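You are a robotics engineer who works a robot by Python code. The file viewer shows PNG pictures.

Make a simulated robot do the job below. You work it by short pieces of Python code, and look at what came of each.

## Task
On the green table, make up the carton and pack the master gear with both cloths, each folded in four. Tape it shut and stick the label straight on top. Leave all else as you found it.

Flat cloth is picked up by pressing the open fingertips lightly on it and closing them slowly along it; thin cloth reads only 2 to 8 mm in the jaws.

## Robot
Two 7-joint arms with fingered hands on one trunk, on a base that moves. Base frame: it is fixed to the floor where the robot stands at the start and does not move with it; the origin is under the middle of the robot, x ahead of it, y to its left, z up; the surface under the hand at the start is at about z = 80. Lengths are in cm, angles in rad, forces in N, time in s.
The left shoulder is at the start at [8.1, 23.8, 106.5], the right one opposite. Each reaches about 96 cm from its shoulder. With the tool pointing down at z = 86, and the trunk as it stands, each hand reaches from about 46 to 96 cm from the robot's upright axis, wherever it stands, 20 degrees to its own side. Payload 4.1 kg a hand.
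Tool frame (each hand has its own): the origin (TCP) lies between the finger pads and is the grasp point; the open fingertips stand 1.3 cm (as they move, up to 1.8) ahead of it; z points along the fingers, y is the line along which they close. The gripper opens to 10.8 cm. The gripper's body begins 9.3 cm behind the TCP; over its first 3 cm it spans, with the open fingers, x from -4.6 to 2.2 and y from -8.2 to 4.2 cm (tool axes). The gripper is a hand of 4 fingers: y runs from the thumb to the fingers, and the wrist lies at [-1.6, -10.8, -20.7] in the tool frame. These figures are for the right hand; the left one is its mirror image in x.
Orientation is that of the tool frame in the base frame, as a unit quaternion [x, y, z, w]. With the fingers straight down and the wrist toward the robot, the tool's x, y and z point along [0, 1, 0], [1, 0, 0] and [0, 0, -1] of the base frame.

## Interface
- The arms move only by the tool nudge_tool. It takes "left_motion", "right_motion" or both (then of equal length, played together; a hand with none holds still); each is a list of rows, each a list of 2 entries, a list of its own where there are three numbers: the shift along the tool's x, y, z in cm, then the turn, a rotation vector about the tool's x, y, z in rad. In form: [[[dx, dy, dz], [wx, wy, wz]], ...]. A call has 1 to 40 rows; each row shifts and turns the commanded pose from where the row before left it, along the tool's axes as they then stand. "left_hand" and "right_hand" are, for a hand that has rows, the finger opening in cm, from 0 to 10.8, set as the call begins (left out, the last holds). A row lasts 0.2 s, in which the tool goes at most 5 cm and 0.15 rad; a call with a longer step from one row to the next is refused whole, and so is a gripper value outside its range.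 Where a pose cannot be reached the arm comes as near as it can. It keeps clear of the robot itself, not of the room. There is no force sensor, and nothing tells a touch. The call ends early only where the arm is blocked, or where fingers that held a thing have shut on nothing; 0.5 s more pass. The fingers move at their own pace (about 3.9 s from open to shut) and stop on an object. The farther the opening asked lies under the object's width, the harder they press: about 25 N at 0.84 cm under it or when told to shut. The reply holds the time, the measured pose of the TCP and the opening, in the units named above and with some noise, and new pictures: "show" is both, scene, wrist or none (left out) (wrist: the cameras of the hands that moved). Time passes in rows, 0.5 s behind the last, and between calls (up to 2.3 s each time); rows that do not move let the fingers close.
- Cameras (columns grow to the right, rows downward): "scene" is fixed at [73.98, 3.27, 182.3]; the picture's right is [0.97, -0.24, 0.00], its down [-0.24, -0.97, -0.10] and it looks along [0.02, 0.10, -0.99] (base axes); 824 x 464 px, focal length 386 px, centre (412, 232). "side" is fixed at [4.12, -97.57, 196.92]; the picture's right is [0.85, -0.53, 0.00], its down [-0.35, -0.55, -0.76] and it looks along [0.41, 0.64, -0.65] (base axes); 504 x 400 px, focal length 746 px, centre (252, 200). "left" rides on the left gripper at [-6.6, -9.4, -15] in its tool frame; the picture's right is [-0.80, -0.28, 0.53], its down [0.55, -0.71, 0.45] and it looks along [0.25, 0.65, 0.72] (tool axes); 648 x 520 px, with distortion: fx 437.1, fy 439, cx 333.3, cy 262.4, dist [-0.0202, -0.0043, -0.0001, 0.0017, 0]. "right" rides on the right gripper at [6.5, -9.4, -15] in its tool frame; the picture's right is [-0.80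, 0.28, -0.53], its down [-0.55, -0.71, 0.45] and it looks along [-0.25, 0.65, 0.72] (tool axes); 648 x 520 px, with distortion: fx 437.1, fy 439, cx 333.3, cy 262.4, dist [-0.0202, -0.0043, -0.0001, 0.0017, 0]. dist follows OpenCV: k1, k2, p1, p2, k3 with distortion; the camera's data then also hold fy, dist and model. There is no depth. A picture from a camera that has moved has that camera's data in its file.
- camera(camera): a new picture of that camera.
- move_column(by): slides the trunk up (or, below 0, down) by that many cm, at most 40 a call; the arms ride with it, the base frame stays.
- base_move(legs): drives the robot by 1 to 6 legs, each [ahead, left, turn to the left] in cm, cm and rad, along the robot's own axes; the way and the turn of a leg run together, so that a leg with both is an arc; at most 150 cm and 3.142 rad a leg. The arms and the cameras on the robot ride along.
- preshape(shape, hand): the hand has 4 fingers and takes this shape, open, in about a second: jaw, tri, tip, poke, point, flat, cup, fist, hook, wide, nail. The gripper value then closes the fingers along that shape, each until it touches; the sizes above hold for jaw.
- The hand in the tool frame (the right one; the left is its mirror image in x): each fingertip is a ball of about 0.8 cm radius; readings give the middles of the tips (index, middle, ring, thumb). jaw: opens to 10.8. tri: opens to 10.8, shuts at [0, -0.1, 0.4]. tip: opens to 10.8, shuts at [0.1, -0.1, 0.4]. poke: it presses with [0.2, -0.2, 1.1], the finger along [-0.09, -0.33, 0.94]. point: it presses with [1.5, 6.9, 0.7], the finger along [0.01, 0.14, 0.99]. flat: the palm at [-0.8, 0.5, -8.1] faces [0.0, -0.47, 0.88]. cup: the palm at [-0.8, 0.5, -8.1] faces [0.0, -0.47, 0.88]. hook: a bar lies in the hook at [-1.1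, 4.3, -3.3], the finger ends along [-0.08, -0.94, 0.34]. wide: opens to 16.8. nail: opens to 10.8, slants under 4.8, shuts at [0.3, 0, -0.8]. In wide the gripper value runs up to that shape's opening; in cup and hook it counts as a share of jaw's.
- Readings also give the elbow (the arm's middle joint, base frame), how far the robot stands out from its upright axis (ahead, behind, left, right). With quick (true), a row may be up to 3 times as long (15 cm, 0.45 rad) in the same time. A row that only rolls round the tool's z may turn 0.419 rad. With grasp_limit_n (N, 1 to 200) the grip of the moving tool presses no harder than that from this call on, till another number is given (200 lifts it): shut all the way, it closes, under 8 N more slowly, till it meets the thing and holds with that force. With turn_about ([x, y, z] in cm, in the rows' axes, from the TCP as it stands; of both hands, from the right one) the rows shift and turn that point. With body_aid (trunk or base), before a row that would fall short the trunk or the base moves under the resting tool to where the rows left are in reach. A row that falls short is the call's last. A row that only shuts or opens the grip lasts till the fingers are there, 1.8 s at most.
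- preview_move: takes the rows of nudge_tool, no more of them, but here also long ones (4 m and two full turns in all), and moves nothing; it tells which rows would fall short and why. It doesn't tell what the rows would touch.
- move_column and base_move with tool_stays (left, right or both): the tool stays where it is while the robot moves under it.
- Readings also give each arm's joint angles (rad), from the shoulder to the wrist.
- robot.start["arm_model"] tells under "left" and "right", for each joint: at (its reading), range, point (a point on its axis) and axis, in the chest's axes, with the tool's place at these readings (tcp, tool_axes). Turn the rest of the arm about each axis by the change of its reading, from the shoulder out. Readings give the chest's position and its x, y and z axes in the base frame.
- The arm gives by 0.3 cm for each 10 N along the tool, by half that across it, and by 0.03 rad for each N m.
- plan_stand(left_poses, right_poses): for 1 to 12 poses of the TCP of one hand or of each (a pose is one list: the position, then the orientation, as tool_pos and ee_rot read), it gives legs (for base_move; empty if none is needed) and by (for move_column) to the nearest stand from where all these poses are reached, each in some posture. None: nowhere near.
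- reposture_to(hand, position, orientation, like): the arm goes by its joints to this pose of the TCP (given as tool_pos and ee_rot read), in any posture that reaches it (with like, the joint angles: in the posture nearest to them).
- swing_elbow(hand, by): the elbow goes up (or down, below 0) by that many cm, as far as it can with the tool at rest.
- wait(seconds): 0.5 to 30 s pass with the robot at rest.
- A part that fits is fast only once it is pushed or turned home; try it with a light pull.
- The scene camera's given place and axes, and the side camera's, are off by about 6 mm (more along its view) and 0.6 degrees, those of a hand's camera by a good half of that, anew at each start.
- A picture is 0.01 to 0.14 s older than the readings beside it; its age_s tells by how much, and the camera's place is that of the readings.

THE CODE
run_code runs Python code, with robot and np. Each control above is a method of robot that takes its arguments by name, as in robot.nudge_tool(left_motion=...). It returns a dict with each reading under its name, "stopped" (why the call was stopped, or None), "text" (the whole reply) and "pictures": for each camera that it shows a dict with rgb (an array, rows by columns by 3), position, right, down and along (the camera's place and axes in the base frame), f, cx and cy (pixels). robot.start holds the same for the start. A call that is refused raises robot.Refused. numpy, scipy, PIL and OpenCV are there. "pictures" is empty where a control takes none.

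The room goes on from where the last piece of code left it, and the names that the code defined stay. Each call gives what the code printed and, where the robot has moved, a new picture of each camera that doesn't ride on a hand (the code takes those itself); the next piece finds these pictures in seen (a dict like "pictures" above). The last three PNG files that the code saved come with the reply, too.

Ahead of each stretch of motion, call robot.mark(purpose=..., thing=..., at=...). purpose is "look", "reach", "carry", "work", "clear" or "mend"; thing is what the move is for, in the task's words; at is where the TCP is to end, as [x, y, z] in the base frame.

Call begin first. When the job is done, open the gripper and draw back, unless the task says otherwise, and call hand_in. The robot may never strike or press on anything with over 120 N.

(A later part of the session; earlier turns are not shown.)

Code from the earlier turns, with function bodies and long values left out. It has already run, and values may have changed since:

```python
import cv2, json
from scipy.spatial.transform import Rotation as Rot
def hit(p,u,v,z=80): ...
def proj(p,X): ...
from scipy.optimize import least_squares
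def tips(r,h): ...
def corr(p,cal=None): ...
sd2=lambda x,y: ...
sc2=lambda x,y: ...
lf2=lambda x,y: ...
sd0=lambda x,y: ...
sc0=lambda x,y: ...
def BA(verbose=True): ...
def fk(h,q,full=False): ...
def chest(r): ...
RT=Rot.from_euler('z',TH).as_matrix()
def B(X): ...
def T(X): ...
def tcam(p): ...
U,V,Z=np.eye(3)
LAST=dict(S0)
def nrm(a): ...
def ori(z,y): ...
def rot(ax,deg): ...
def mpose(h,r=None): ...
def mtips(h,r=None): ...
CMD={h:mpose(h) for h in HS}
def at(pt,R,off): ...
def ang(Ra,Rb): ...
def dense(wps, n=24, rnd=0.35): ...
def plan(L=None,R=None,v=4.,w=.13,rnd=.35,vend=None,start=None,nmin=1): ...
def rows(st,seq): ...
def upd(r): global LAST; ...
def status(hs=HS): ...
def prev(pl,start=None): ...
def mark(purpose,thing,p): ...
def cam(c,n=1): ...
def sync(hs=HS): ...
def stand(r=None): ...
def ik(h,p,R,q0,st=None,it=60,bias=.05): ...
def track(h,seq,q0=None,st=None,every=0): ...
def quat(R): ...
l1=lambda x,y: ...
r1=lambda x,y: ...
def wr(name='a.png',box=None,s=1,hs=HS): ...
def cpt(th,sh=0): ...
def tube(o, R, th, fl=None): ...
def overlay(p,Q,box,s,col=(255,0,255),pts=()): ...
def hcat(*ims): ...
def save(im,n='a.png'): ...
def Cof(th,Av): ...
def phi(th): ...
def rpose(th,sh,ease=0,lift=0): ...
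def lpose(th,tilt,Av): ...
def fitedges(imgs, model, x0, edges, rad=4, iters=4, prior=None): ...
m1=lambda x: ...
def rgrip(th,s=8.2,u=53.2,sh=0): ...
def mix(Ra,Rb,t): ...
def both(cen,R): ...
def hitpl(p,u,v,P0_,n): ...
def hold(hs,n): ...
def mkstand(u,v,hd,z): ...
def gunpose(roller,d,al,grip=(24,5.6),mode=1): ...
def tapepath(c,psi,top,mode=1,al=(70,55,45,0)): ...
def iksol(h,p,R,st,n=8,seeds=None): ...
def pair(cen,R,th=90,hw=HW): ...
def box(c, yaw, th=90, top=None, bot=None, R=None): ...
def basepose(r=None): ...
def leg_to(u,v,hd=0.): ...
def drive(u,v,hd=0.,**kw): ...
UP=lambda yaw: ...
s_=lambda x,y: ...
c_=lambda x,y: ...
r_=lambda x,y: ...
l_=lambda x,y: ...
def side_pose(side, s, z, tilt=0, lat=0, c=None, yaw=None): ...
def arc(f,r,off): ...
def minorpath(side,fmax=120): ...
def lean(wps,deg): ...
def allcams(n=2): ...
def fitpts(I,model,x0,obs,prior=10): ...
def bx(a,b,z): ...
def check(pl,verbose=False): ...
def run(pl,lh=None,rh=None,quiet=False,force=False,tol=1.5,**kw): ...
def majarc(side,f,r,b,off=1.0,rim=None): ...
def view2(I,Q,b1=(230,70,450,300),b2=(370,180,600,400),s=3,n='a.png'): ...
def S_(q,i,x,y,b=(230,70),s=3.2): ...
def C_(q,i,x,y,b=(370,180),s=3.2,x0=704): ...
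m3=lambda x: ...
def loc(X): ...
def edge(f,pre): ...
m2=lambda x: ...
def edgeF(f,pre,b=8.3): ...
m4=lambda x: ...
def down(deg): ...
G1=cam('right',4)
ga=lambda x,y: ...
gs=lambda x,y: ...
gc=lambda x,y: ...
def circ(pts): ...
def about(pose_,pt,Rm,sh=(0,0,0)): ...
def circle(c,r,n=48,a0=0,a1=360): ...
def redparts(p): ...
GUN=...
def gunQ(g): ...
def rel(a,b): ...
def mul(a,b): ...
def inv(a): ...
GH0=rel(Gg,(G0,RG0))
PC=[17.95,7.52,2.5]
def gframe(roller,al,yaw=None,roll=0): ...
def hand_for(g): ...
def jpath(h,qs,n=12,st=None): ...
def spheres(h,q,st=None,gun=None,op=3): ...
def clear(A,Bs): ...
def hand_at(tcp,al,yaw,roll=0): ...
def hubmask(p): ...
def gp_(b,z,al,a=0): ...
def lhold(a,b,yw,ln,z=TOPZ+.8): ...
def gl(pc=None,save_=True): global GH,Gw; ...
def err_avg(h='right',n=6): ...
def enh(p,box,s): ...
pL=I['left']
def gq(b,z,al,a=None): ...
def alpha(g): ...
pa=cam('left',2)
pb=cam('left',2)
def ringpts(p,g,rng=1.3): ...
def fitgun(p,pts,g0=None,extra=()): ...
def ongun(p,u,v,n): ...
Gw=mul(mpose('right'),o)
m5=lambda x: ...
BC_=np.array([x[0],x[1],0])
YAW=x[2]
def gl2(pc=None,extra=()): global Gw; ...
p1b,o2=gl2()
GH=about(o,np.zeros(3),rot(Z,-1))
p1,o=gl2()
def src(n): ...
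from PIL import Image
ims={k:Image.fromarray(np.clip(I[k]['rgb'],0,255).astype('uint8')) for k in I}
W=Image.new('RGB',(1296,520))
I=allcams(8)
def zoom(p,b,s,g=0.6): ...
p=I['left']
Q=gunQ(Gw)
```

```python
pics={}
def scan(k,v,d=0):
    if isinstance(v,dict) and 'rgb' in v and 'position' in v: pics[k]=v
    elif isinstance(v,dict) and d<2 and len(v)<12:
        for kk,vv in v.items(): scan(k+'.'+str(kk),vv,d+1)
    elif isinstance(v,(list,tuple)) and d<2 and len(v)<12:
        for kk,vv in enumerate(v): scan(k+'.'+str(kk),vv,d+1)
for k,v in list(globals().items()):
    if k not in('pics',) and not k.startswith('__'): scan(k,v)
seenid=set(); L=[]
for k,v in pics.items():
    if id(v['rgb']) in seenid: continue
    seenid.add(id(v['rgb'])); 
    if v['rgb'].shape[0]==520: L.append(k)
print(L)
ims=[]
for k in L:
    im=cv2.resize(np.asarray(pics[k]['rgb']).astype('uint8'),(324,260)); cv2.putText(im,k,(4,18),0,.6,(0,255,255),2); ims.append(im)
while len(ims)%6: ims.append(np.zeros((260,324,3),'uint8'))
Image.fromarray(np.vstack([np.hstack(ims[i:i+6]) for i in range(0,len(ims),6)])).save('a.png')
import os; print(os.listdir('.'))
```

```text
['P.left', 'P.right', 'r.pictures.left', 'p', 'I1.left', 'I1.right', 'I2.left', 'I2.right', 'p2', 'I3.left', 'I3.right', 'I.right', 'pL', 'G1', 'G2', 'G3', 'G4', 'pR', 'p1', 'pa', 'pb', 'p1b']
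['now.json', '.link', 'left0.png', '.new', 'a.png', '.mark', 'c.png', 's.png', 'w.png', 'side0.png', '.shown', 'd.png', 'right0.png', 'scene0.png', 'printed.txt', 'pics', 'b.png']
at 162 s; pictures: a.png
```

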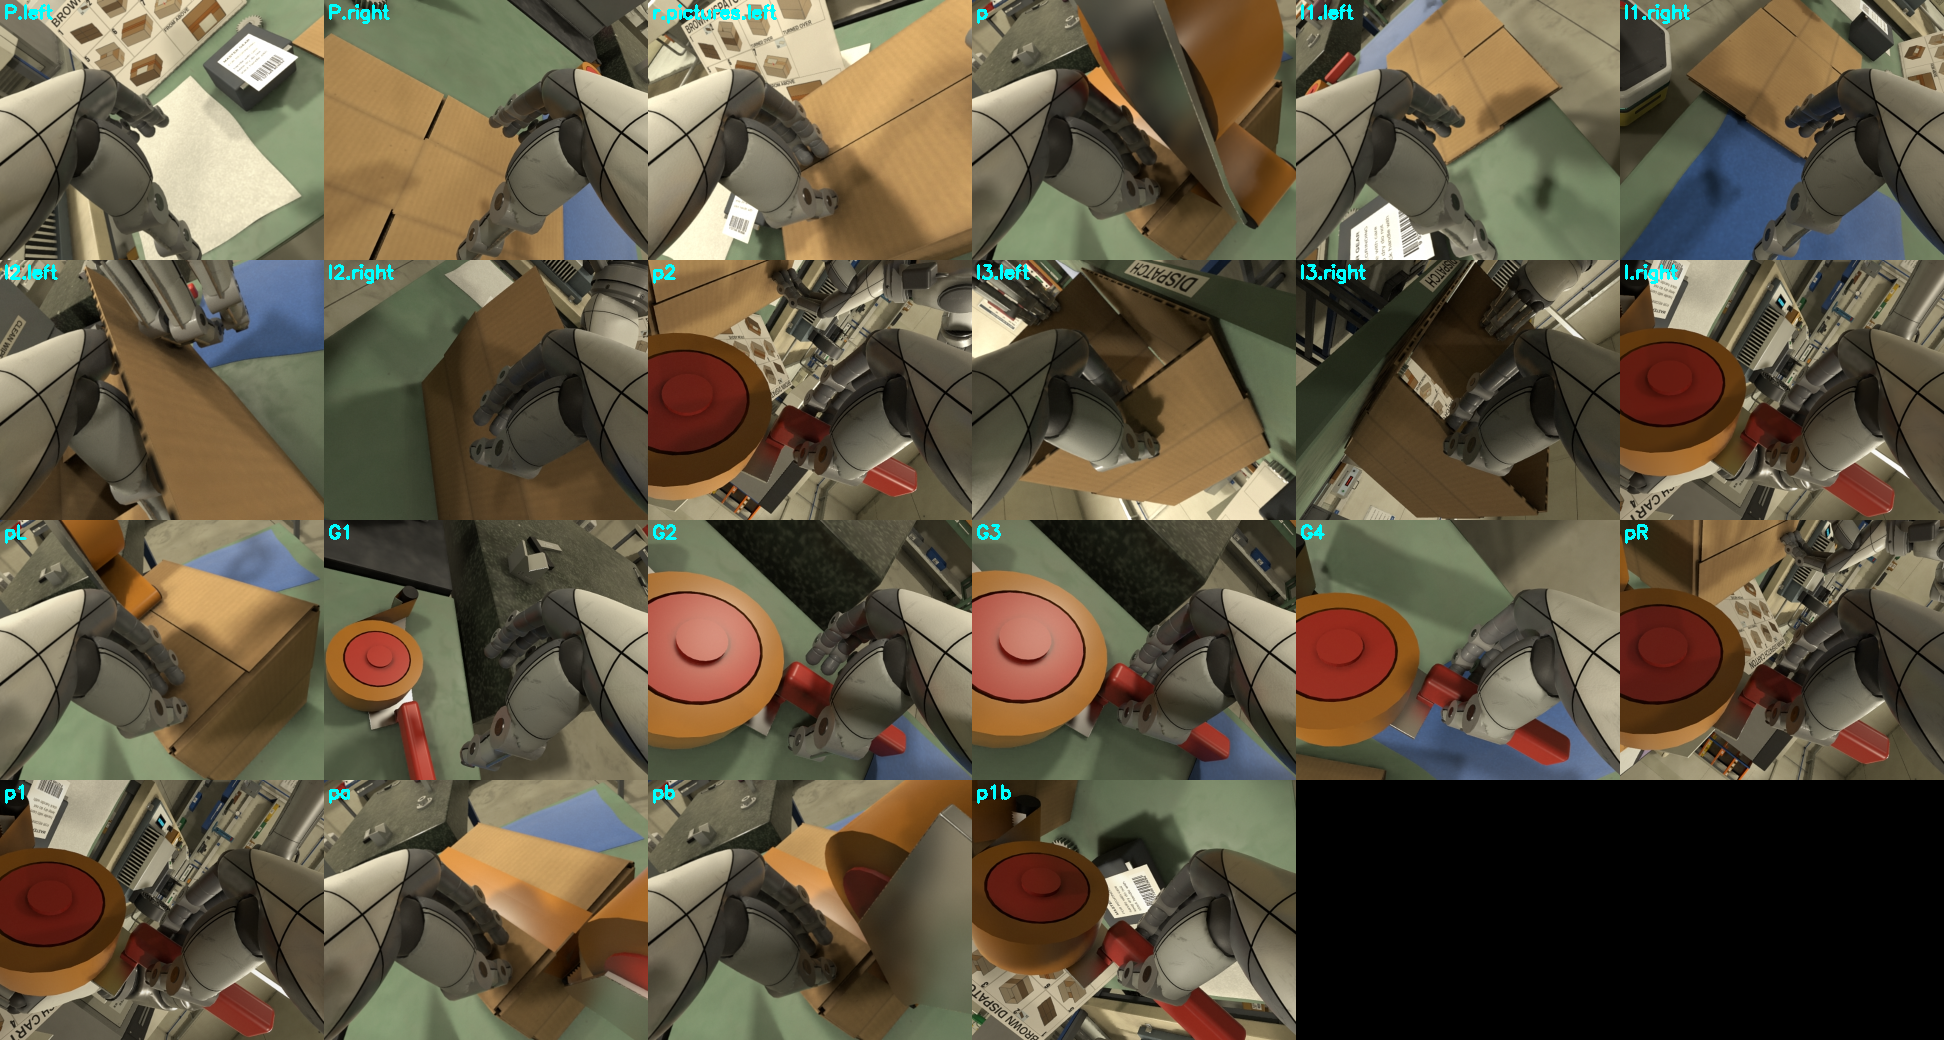

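```python
Image.fromarray(hcat(zoom(G1,(40,110,220,260),5,.55),zoom(p1b,(0,10,180,160),5,.5)) if isinstance(hcat(np.zeros((2,2,3),'uint8'),np.zeros((2,2,3),'uint8')),np.ndarray) else np.zeros((5,5,3),'uint8')).save('a.png')
Image.fromarray(np.hstack([zoom(pa,(380,220,648,520),3,.6),zoom(pb,(380,220,648,520),3,.6)])).save('b.png')
Image.fromarray(zoom(pL,(60,0,400,260),4,.6)).save('c.png')
```

```text
at 162 s; pictures: a.png, b.png, c.png
```

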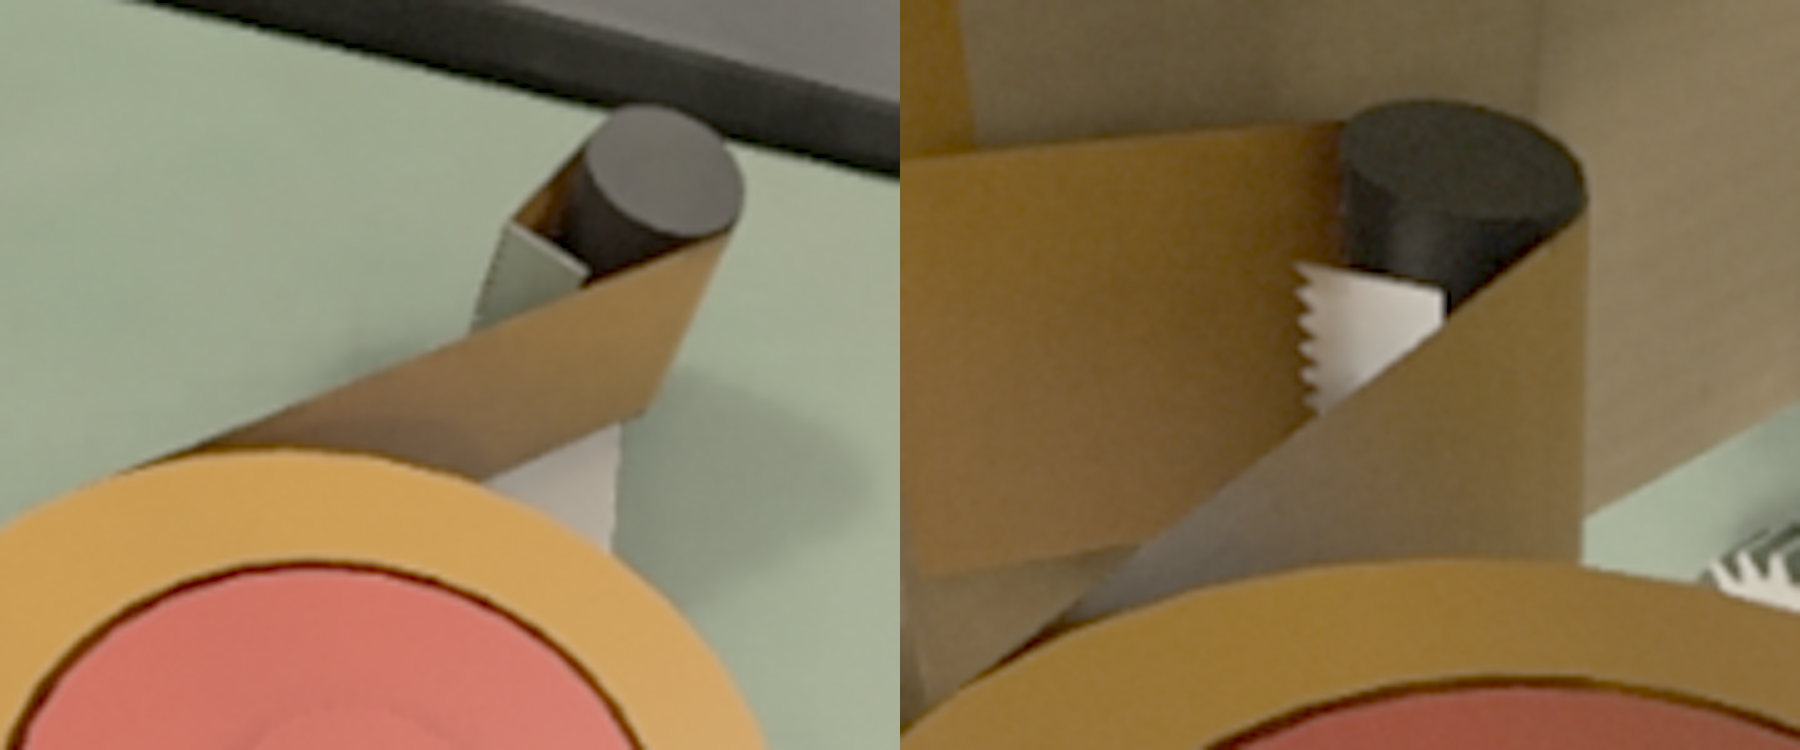

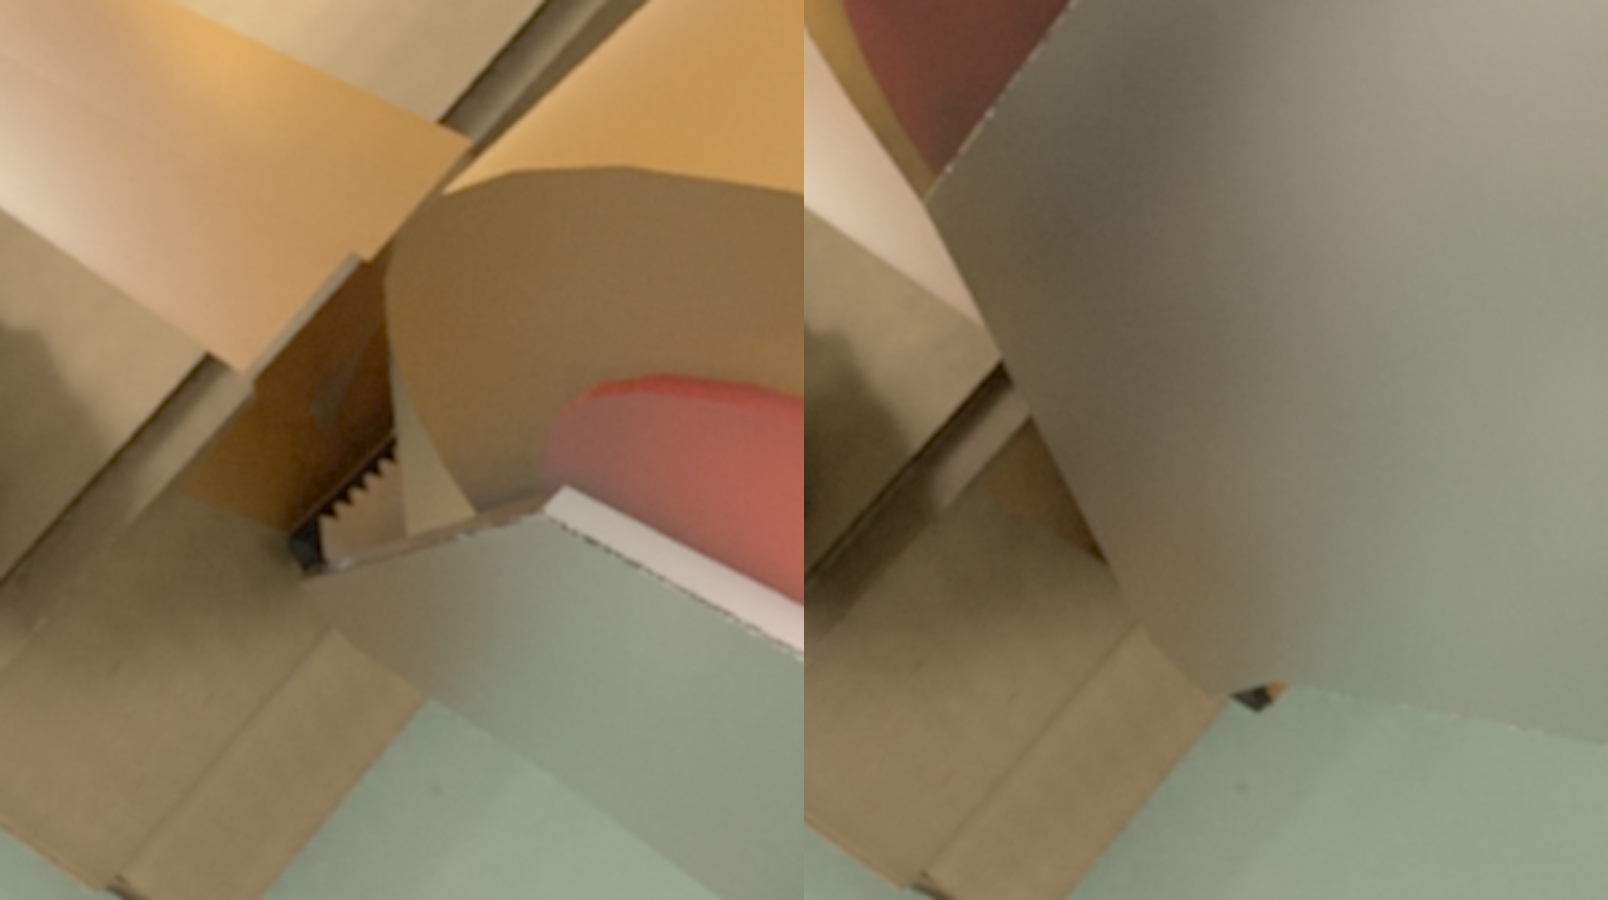

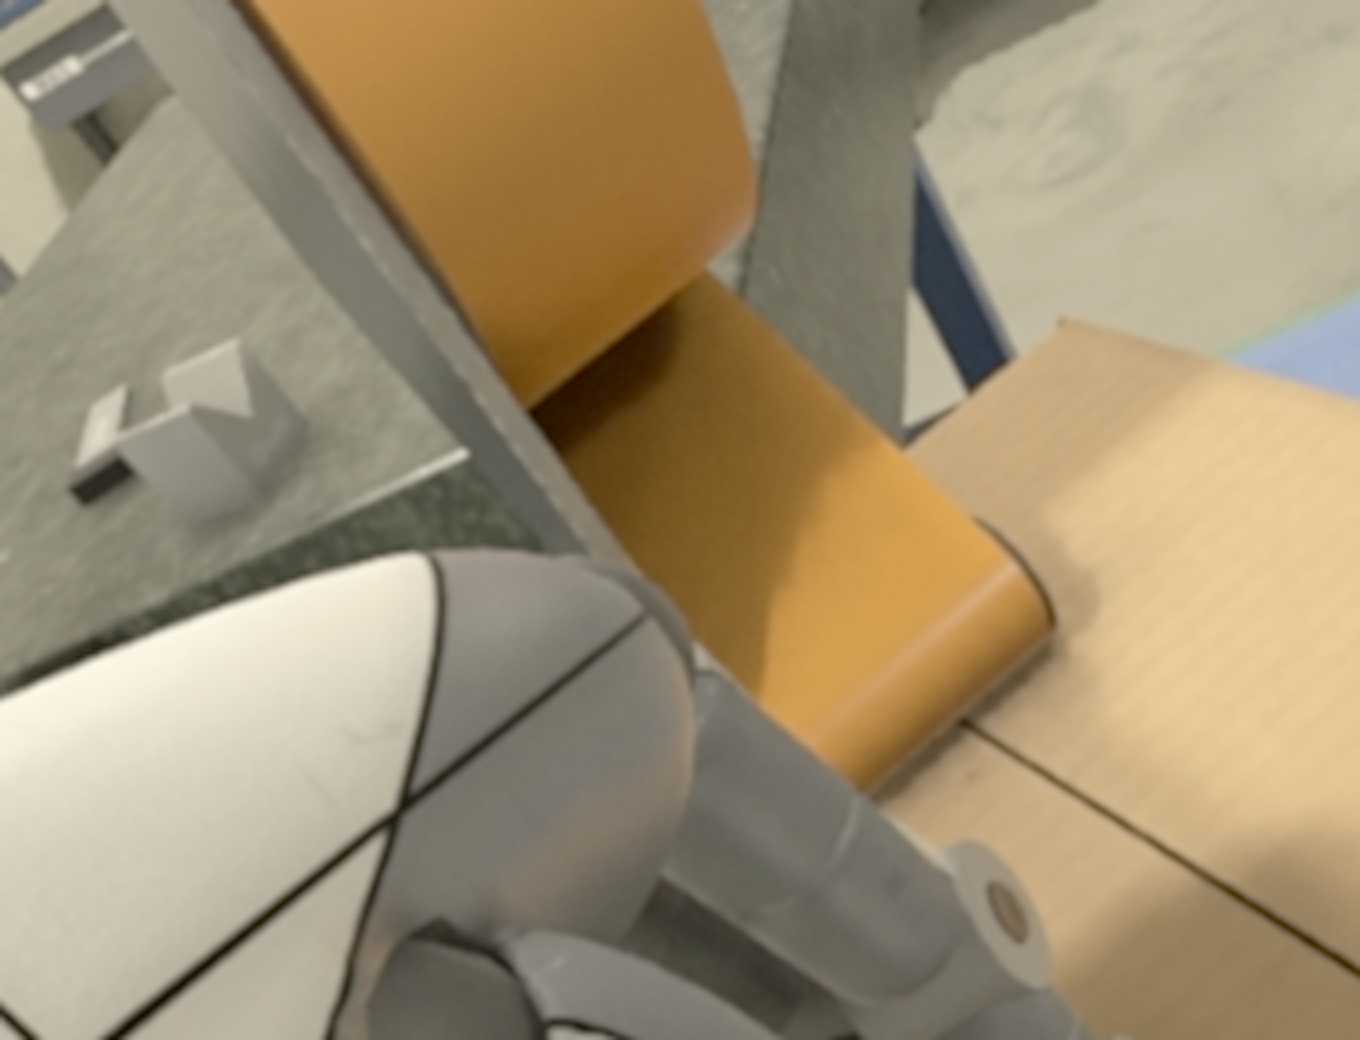

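```python
SL=spheres('left',np.array(LAST['left_joint angles']),op=1.2)
from matplotlib.path import Path as MP
```

```text
Traceback (most recent call last):
  File "code103", line 3, in <module>
    from matplotlib.path import Path as MP
ModuleNotFoundError: No module named 'matplotlib'
at 162 s; pictures: none, as the robot has not moved
```

```python
SL=spheres('left',np.array(LAST['left_joint angles']),op=1.2)
for c,r_,nm in SL:
    g=(c-Gw[0])@Gw[1]
    if g[2]-r_<6: print(nm,g.round(1),r_,'gap n',round(g[2]-r_-2.9,1))
Image.fromarray(zoom(I['scene'],(395,185,515,275),10,.8)).save('a.png')
```

```text
upper [ 23.7 -31.5 -29.4] 6 gap n -38.3
upper [ 24.6 -31.9 -24. ] 6 gap n -32.9
upper [ 25.6 -32.3 -18.6] 6 gap n -27.5
upper [ 26.5 -32.7 -13.2] 6 gap n -22.1
upper [ 27.4 -33.   -7.8] 6 gap n -16.7
upper [ 28.4 -33.4  -2.5] 6 gap n -11.4
upper [ 29.3 -33.8   2.9] 6 gap n -6.0
upper [ 30.2 -34.2   8.3] 6 gap n -0.6
fore [ 30.2 -34.2   8.3] 5.2 gap n 0.2
fore [ 29.  -29.5   9.4] 5.2 gap n 1.3
fore [ 27.8 -24.9  10.4] 5.2 gap n 2.3
hand [13.   5.7  9.7] 3.9 gap n 2.9
hand [10.7  8.1  7.9] 3.9 gap n 1.1
cam [19.  -4.6  6.8] 2.6 gap n 1.3
fing [10.4  9.5  4.8] 1.2 gap n 0.7
fing [8.2 9.3 4.3] 1.2 gap n 0.2
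fing [6.  9.2 3.9] 1.2 gap n -0.2
fing [6.  9.2 3.9] 1 gap n -0.0
fing [4.3 8.5 3.7] 1 gap n -0.2
fing [2.6 7.8 3.6] 1 gap n -0.3
fing [ 5.2 10.7  7.1] 1.2 gap n 3.0
fing [1.8 9.3 6.9] 1 gap n 3.0
thumb [6.3 3.7 7.4] 2 gap n 2.5
thumb [4.3 4.7 6.5] 1.1 gap n 2.5
thumb [2.3 5.6 5.6] 1.1 gap n 1.6
at 162 s; pictures: a.png
```

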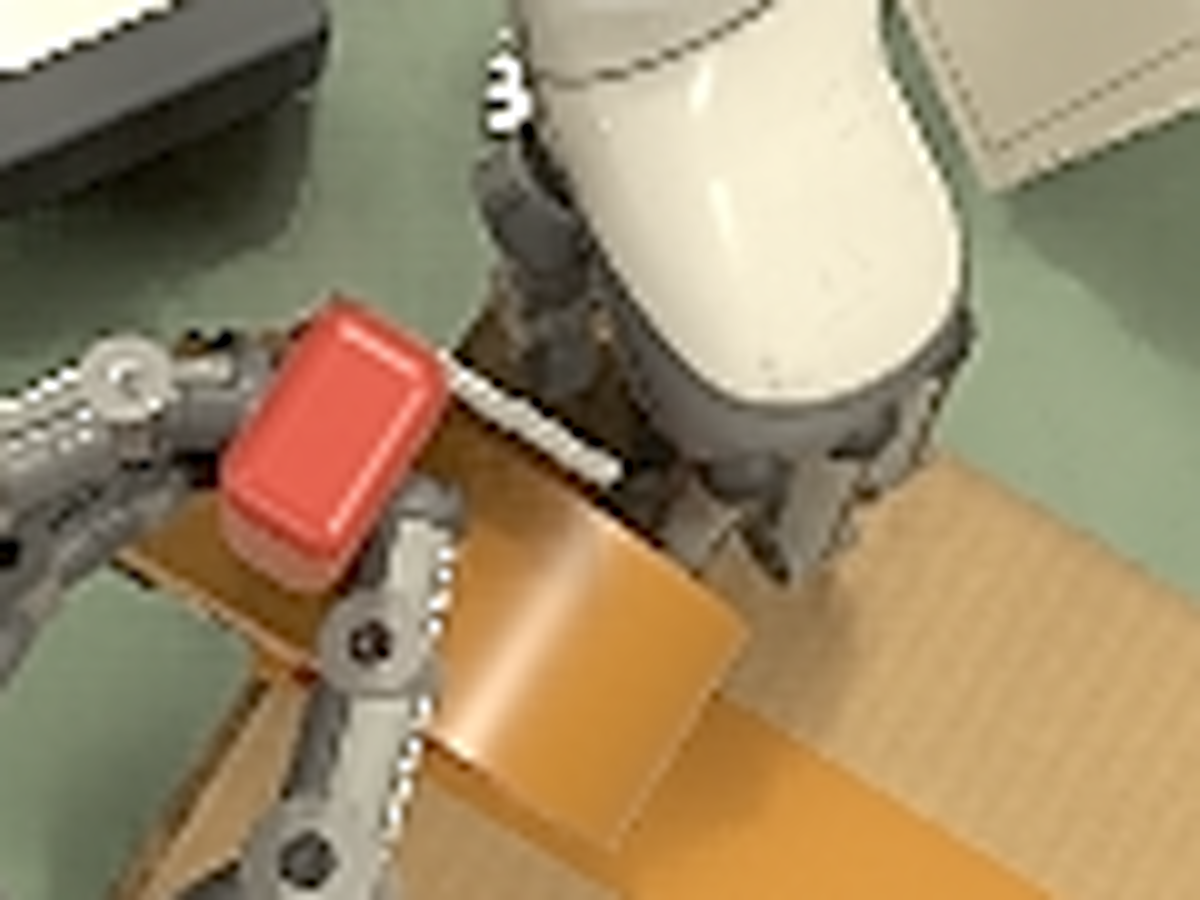

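```python
print(err_avg('right'),err_avg('left'))
r=robot.camera(camera='scene'); print([k for k in r.keys()]); print(r['text'][:1500])
r=robot.preview_move(right_motion=[[[0,0,0],[0,0,0]]]); print([k for k in r.keys()]); print(r['text'][:1500])
```

```text
None None
['stopped', 'text', 'taken', 'pictures']
taken
['stopped', 'text', 'every row is in reach', 'right fingertips at the last pose, as now bent (base frame)', 'pictures']
every row is in reach
right fingertips at the last pose, as now bent (base frame): [[76.3, 9.6, 116.7], [76.5, 10.0, 118.2], [76.4, 9.8, 120.1], [78.6, 7.4, 118.0]]
at 162 s; pictures: scene, side
```

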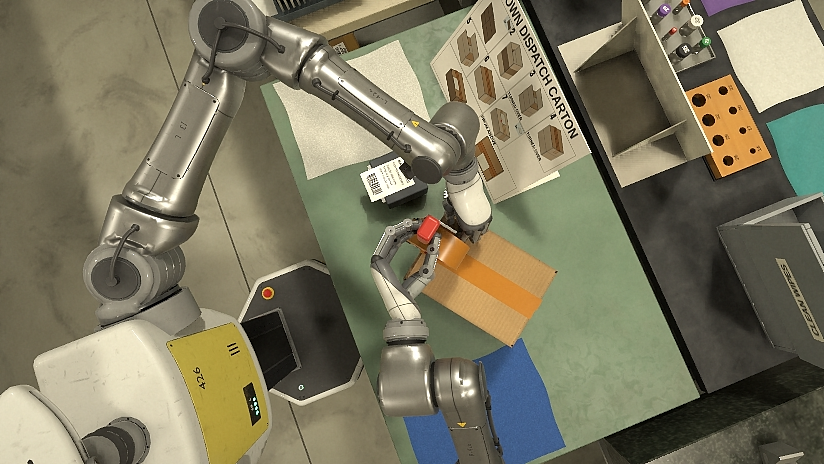

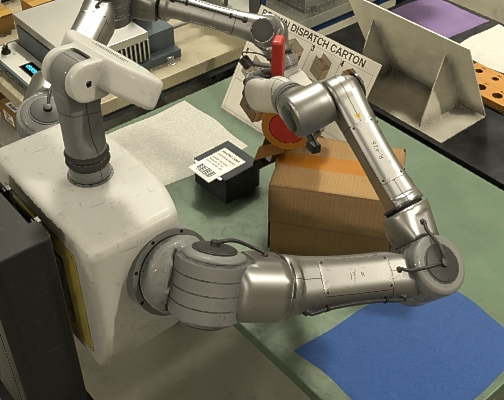

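```python
def herr(h,n=8):
    off=np.array([6.5 if h=='right' else -6.6,-9.4,-15]); sg=1 if h=='right' else -1
    A=np.array([[-.8,.28*sg,-.53*sg],[-.55*sg,-.71,.45],[-.25*sg,.65,.72]]) if h=='right' else np.array([[-.8,-.28,.53],[.55,-.71,.45],[.25,.65,.72]])
    E=[]
    for i in range(n):
        p=robot.camera(camera=h)['pictures'][h]; E.append(np.r_[T(np.array(p['position'])),RT.T@np.array(p['along'])])
    E=np.array(E); print(E.std(0).round(3)); 
    print(h,'cam err',(E.mean(0)[:3]-(CMD[h][0]+CMD[h][1]@off)).round(2))
herr('right'); herr('left')
print(CMD['right'][0],mpose('right')[0])
```

```text
[0. 0. 0. 0. 0. 0.]
right cam err [-0.19 -0.1   0.24]
[0. 0. 0. 0. 0. 0.]
left cam err [ 0.08 -0.08  0.51]
[ 77.63365232  -1.7622228  117.35077831] [ 77.50947668  -1.7694139  117.61      ]
at 162 s; pictures: none, as the robot has not moved
```

```python
PLATE=np.array([[1,-.3,2.7],[17,2,2.7],[18,7.5,2.7],[6.9,7.3,2.7],[.9,1.8,2.7]])
def gq2(g):
    Q=gunQ(g); Q['plate']=g[0]+PLATE@g[1].T; return Q
Q=gq2(Gw); Q={k:v for k,v in Q.items() if k not in('h1','h2')}
print(Q.keys())
Q['top']=np.array([bx(a,b,99.5) for a,b in((-9,13.2),(9,13.2),(9,-13.2),(-9,-13.2))])
ps=cam('side',12)
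a=overlay(ps,Q,np.array([245,130,305,180]),14); b=overlay(ps,{},np.array([245,130,305,180]),14)
Image.fromarray(np.hstack([a,(255*(b/255.)**.55).astype('uint8')])).save('a.png')
pr=cam('right',6)
pr2=dict(pr); 
a=overlay(pr,Q,np.array([0,0,200,220]),4); 
Image.fromarray((255*(a/255.)**.6).astype('uint8')).save('b.png')
```

```text
dict_keys(['roll', 'roll2', 'hub', 'roller', 'roller2', 'plate', 'blade'])
at 162 s; pictures: a.png, b.png
```

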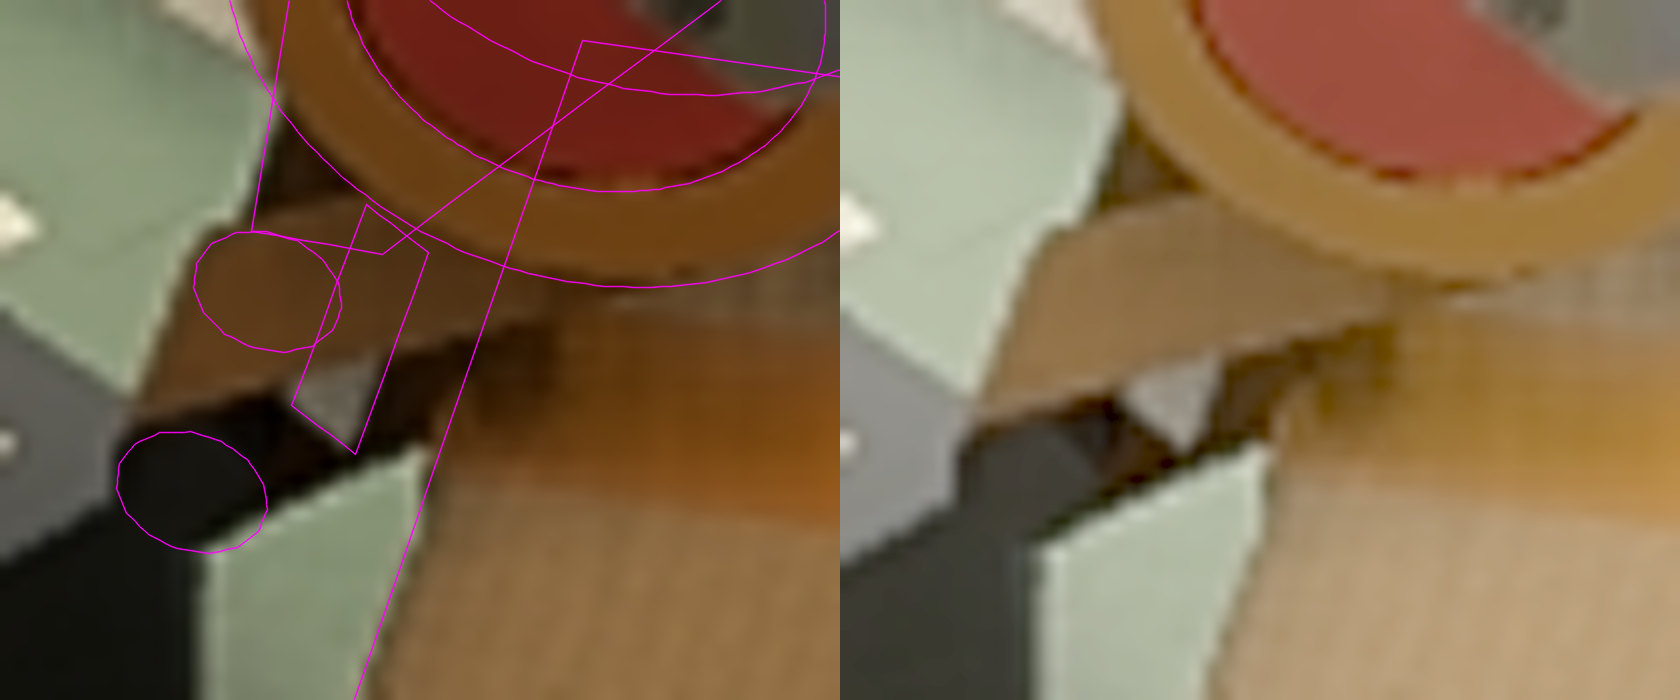

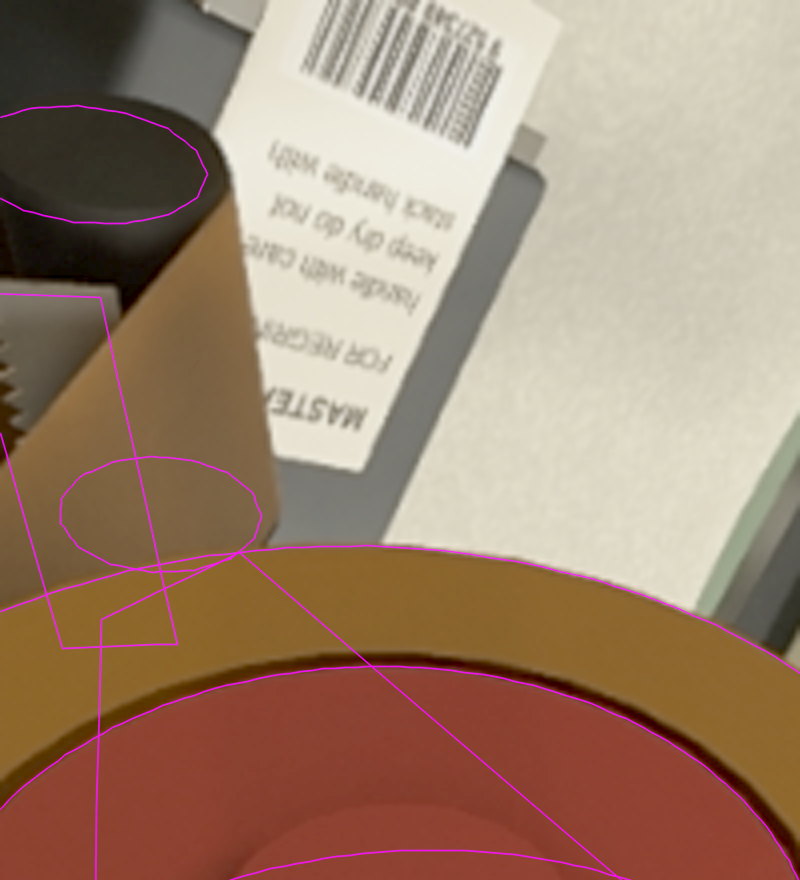

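```python
Image.fromarray(np.hstack([zoom(pa,(330,0,648,520),2.5,.7),zoom(pb,(330,0,648,520),2.5,.7)])).save('a.png')
for nm in ('Gwa','Gwb','ga_','gb_','GHa','GHb','oa','ob'):
    if nm in globals(): print(nm,globals()[nm])
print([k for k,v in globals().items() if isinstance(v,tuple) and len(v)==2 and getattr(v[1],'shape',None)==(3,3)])
```

```text
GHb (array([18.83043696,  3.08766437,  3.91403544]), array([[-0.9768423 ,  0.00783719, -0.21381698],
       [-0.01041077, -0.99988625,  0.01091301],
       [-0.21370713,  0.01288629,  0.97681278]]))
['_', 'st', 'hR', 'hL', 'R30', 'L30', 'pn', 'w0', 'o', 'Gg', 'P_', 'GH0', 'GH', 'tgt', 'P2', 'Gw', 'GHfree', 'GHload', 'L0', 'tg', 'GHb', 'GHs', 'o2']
at 162 s; pictures: a.png
```

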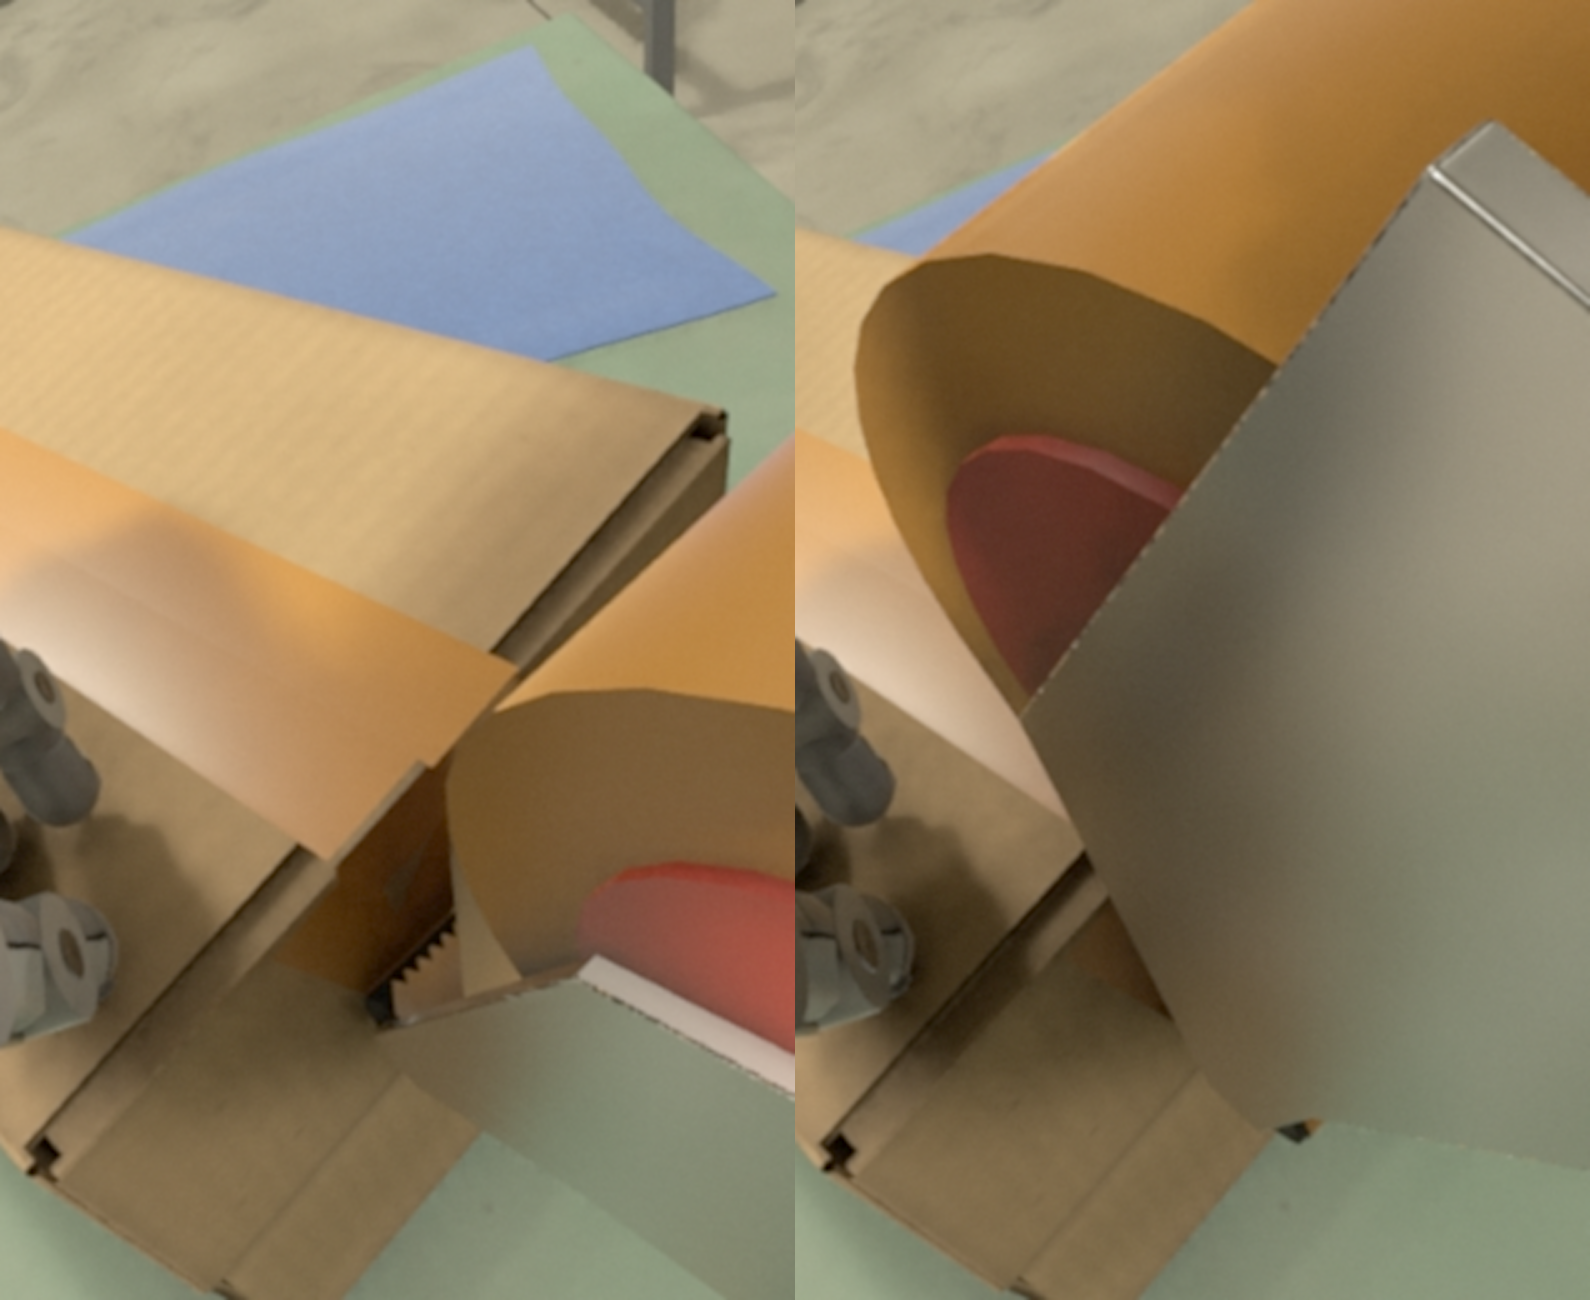

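```python
def uv_(x,y,x0=0): return np.array([330+(x-x0)/2.5,y/2.5])
def fitg(p,pts,rim,g0,edges=()):
    def G(x): return about(g0,g0[0],Rot.from_rotvec(x[3:]).as_matrix(),x[:3])
    th=np.linspace(0,2*np.pi,720)
    def res(x):
        g=G(x); r=[]
        for X,uv in pts: r+=list(proj(p,g[0]+g[1]@np.array(X))-uv)
        C=proj(p,g[0]+np.stack([10.45+5.4*np.cos(th),6.05+5.4*np.sin(th),0*th+2.45],1)@g[1].T)
        for uv in rim: r.append(np.linalg.norm(C-uv,axis=1).min())
        return np.r_[r,x[:3]/3,x[3:]/.2]
    o_=least_squares(res,np.zeros(6),diff_step=1e-3); g=G(o_.x); print('res',o_.fun[:-6].round(1)); return g
gb=fitg(pb,[((17.95,7.52,2.9),uv_(1432,168,795)),((6.9,7.3,2.9),uv_(1022,715,795)),((.9,1.8,2.9),uv_(1200,1070,795)),((1,-.3,2.9),uv_(1315,1118,795))],
    [uv_(x,y,795) for x,y in((1275,365),(1100,275),(990,254),(885,288),(856,370),(890,510),(960,630))],gframe(bx(0,15.5,95),58))
ga2=fitg(pa,[((6.9,7.3,2.9),uv_(580,977)),((.9,1.8,2.9),uv_(380,1030)),((1.21,2.59,2.4),uv_(392,982))],
    [uv_(x,y) for x,y in((790,708),(640,688),(520,697),(452,760),(455,850),(490,935))],gframe(bx(0,15,93),25))
for nm,g in(('pb',gb),('pa',ga2),('now',Gw)):
    print(nm,'roller',loc(g[0]),alpha(g))
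    for X in(bx(3,13.2,99.5),bx(3,13.55,98.95),bx(-2,13.2,99.5),bx(-2,13.55,98.95)):
        e=(X-g[0])@g[1]; print('   E',e.round(2),'hull dist',(e[0]*np.cos(np.radians(140.4))+e[1]*np.sin(np.radians(140.4))-1.2).round(2),'plate dist',((e[0]-.9)*-.676+(e[1]-1.8)*.737).round(2))
save(hcat(overlay(pa,gq2(ga2),np.array([330,0,648,520]),2.5),overlay(pb,gq2(gb),np.array([330,0,648,520]),2.5)))
```

```text
res [  1.   -5.6   6.7   8.7   2.2 -15.1  -7.7   5.5   3.9   4.9   2.8   0.2
   0.4   1.9   1.4]
res [-5.8 -0.6  2.  -1.5  2.1  0.4  3.8  0.7  4.7  1.7  1.5  0.2]
pb roller [ 0.31 16.32 94.18] 58.3
   E [3.03 5.21 2.99] hull dist -0.22 plate dist 1.07
   E [2.75 4.62 2.96] hull dist -0.38 plate dist 0.83
   E [ 2.74  5.65 -1.98] hull dist 0.29 plate dist 1.6
   E [ 2.46  5.07 -2.01] hull dist 0.14 plate dist 1.36
pa roller [ 0.65 15.   95.27] 22.8
   E [0.01 4.55 2.45] hull dist 1.69 plate dist 2.63
   E [0.12 3.9  2.44] hull dist 1.2 plate dist 2.08
   E [-0.05  4.65 -2.55] hull dist 1.81 plate dist 2.75
   E [ 0.06  4.01 -2.56] hull dist 1.31 plate dist 2.2
now roller [ 0.54 17.02 98.11] 88.9
   E [1.24 3.82 2.55] hull dist 0.28 plate dist 1.26
   E [0.69 3.46 2.53] hull dist 0.47 plate dist 1.36
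   E [ 1.4   3.88 -2.44] hull dist 0.19 plate dist 1.19
   E [ 0.86  3.52 -2.47] hull dist 0.38 plate dist 1.29
at 162 s; pictures: a.png
```

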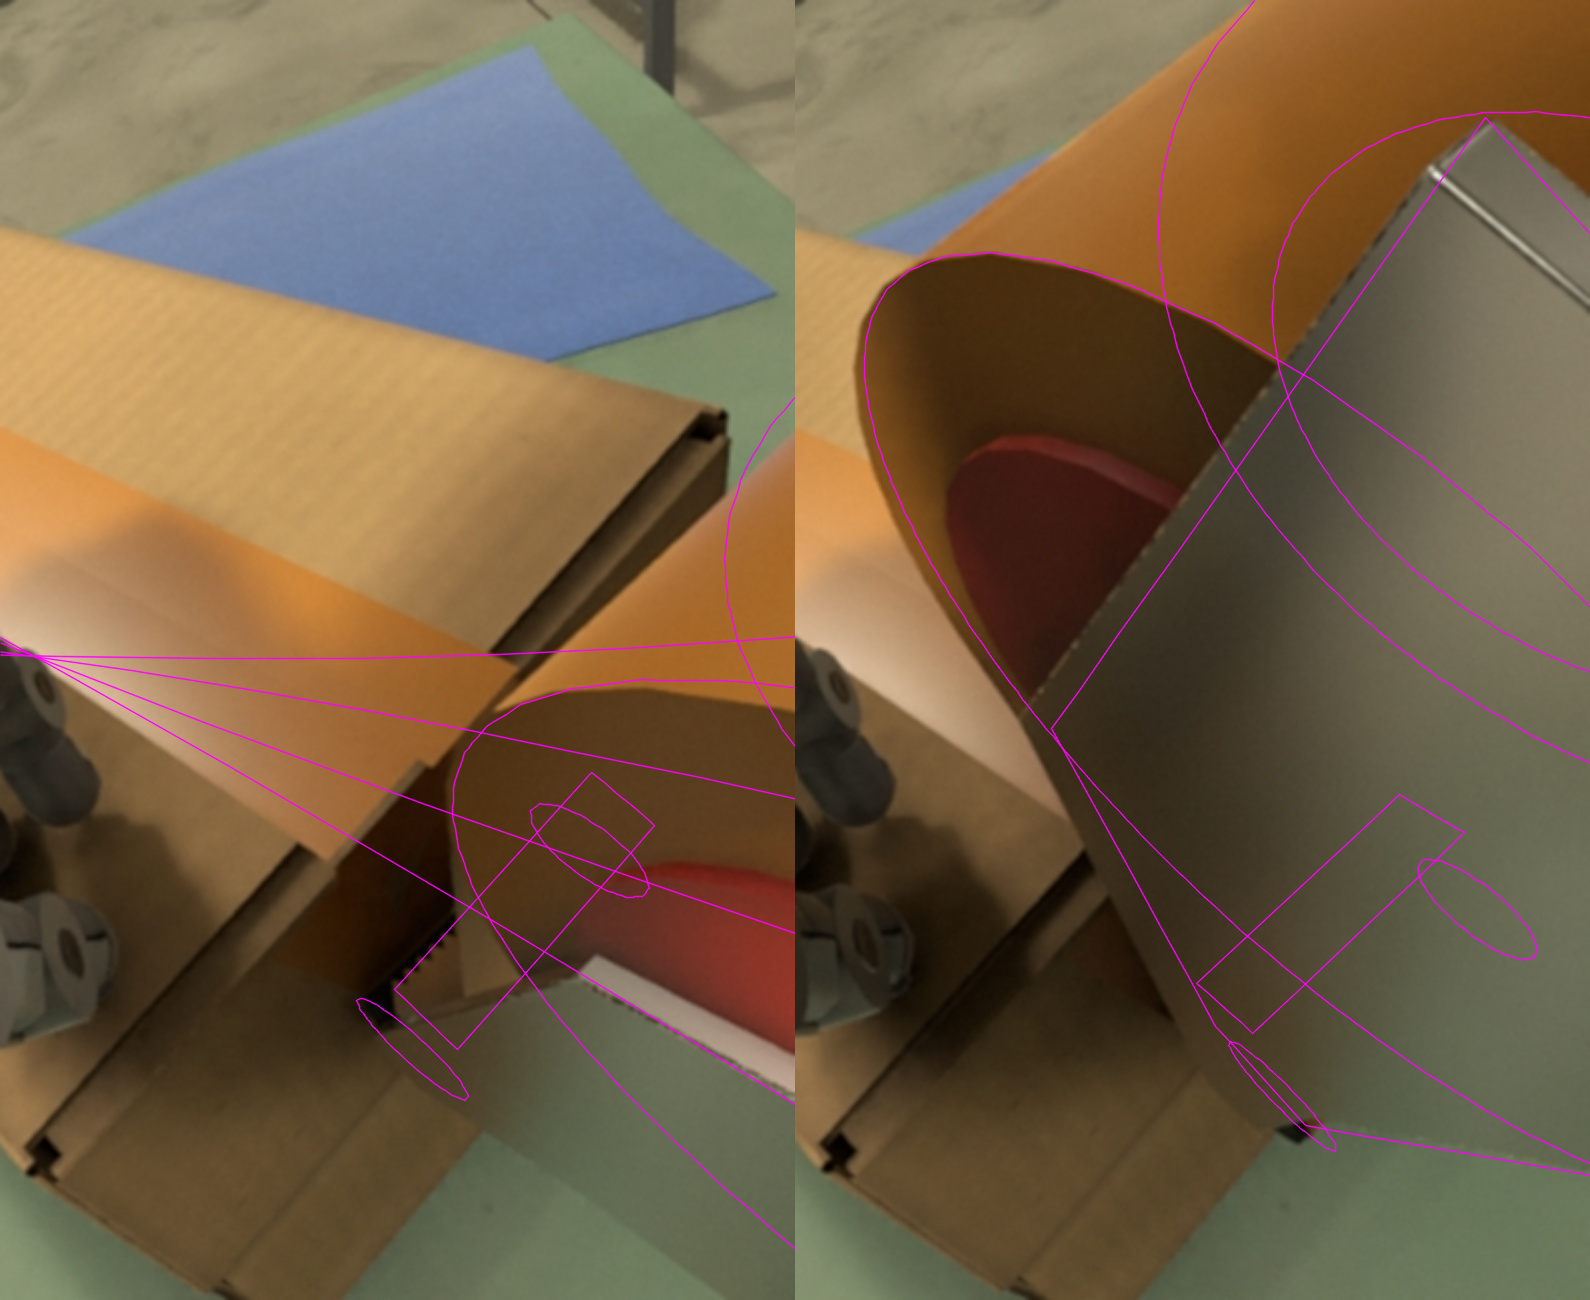

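```python
for nm in('GHfree','GHload','GHb','GHs','o2','GH','o'):
    g=globals()[nm]; print(nm,'roller',g[0].round(2),'turn',np.degrees(Rot.from_matrix(g[1]@GH0[1].T).as_rotvec()).round(1),'tcp in gun',inv(g)[0].round(2))
def ghs(sag,base=None):
    b=base or o; s0=np.degrees(Rot.from_matrix(b[1]@GH0[1].T).as_rotvec())[2]
    return about(b,np.zeros(3),rot(Z,sag-s0))
def onhull(s,al,press=0,a=0):
    # roller so that the wall's top edge lies s along the roller-roll tangent, 'press' inside it
    t=np.radians(al+50.4); d=np.array([np.cos(t),np.sin(t)]); n=np.array([np.sin(t),-np.cos(t)])
    c=np.array([13.55,98.95])-s*d+(1.2-press)*n
    return gframe(bx(a,c[0],c[1]),al)
W=[mul(onhull(5.0,60,.3),inv(ghs(10))),mul(onhull(9.5,54,.8),inv(ghs(12)))]
for w in W: print(w[0].round(1),loc(w[0]))
pl=plan(R=W,v=3.5); print(len(pl['right'])); check(pl,True)
SL=spheres('left',np.array(LAST['left_joint angles']),op=1.2); q=np.array(LAST['right_joint angles'])
for p_,R_ in pl['right']:
    q,e,el=ik('right',p_,R_,q); print(clear(SL,spheres('right',q,gun=ghs(11))),q.round(2))
```

```text
GHfree roller [18.88  4.48  3.12] turn [-1.5 -9.9  3.6] tcp in gun [19.39  3.19  0.11]
GHload roller [18.93  3.    3.68] turn [  2.2 -11.6   0.4] tcp in gun [19.3  2.9  0.3]
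GHb roller [18.83  3.09  3.91] turn [ -0.5 -12.3   0.5] tcp in gun [19.26  2.89  0.17]
GHs roller [15.93 10.24  4.96] turn [  1.2 -15.3  21.9] tcp in gun [19.28  3.4  -0.03]
o2 roller [15.94 10.25  4.95] turn [  1.2 -15.1  21.9] tcp in gun [19.29  3.41 -0.07]
GH roller [18.68  5.29  4.2 ] turn [ -0.9 -12.7   5.7] tcp in gun [19.59  3.31 -0.  ]
o roller [17.97  6.67  4.67] turn [ -0.3 -14.4  10.1] tcp in gun [19.45  3.3   0.04]
[ 72.3   5.5 113.1] [  0.04  23.   113.08]
[ 71.    7.1 107.5] [  0.04  25.06 107.53]
8
{'right': ([1.48, 0.33, -1.06, 2.03, -2.34, 1.27, 1.96], 0.0, 0.47, (4, 3))}
(0.5, 'fing', 'roll') [ 1.15  0.54 -0.64  2.02 -2.    0.97  1.79]
(0.8, 'fing', 'roll') [ 1.21  0.52 -0.69  2.03 -2.06  1.03  1.82]
(1.4, 'fing', 'roll') [ 1.28  0.48 -0.75  2.04 -2.13  1.11  1.85]
(2.0, 'hand', 'roll') [ 1.35  0.43 -0.82  2.04 -2.18  1.18  1.88]
(2.6, 'hand', 'roll') [ 1.43  0.39 -0.9   2.04 -2.23  1.24  1.91]
(2.9, 'thumb', 'roll') [ 1.45  0.36 -0.97  2.04 -2.28  1.26  1.93]
(2.8, 'fing', 'roll') [ 1.46  0.34 -1.02  2.04 -2.32  1.27  1.94]
(2.9, 'thumb', 'roll') [ 1.48  0.33 -1.06  2.03 -2.34  1.27  1.96]
at 162 s; pictures: none, as the robot has not moved
```

```python
mark('work','tape (pull it taut over the blade to cut)',W[-1][0])
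run(pl)
GH=ghs(12)
pr,o=gl2()
I=allcams(3)
def sv(I,n='a.png',lb=(330,160,648,520),rb=(0,0,318,360),sb=(235,110,325,212)):
    Image.fromarray(np.hstack([zoom(I['left'],lb,2.2,.65),zoom(I['right'],rb,2.2,.55),cv2.resize(zoom(I['side'],sb,7,.65),(699,792))])).save(n)
sv(I)
```

```text
t 164.2 rows 8
right pos [ 70.97   7.18 107.72] err [-0.07  0.07  0.19] [ 0.005 -0.002 -0.002] open 1.58 q [ 1.4   0.29 -0.99  2.05 -2.37  1.35  1.89] elb [ 71. -36. 114.]
    tips [[0.62, 1.52, 0.35], [-1.07, 1.33, 0.36], [-2.73, 0.76, -0.23], [-0.09, -1.89, 0.29]]
in hand: turn [ -0.1 -14.8  13.5] roller [17.47  7.7   4.73] n 36 med res 0.1
  roller [ 0.17 16.93 89.85] alpha 55.6 n [ 1.    -0.001  0.011]
at 164 s; pictures: scene, side
```

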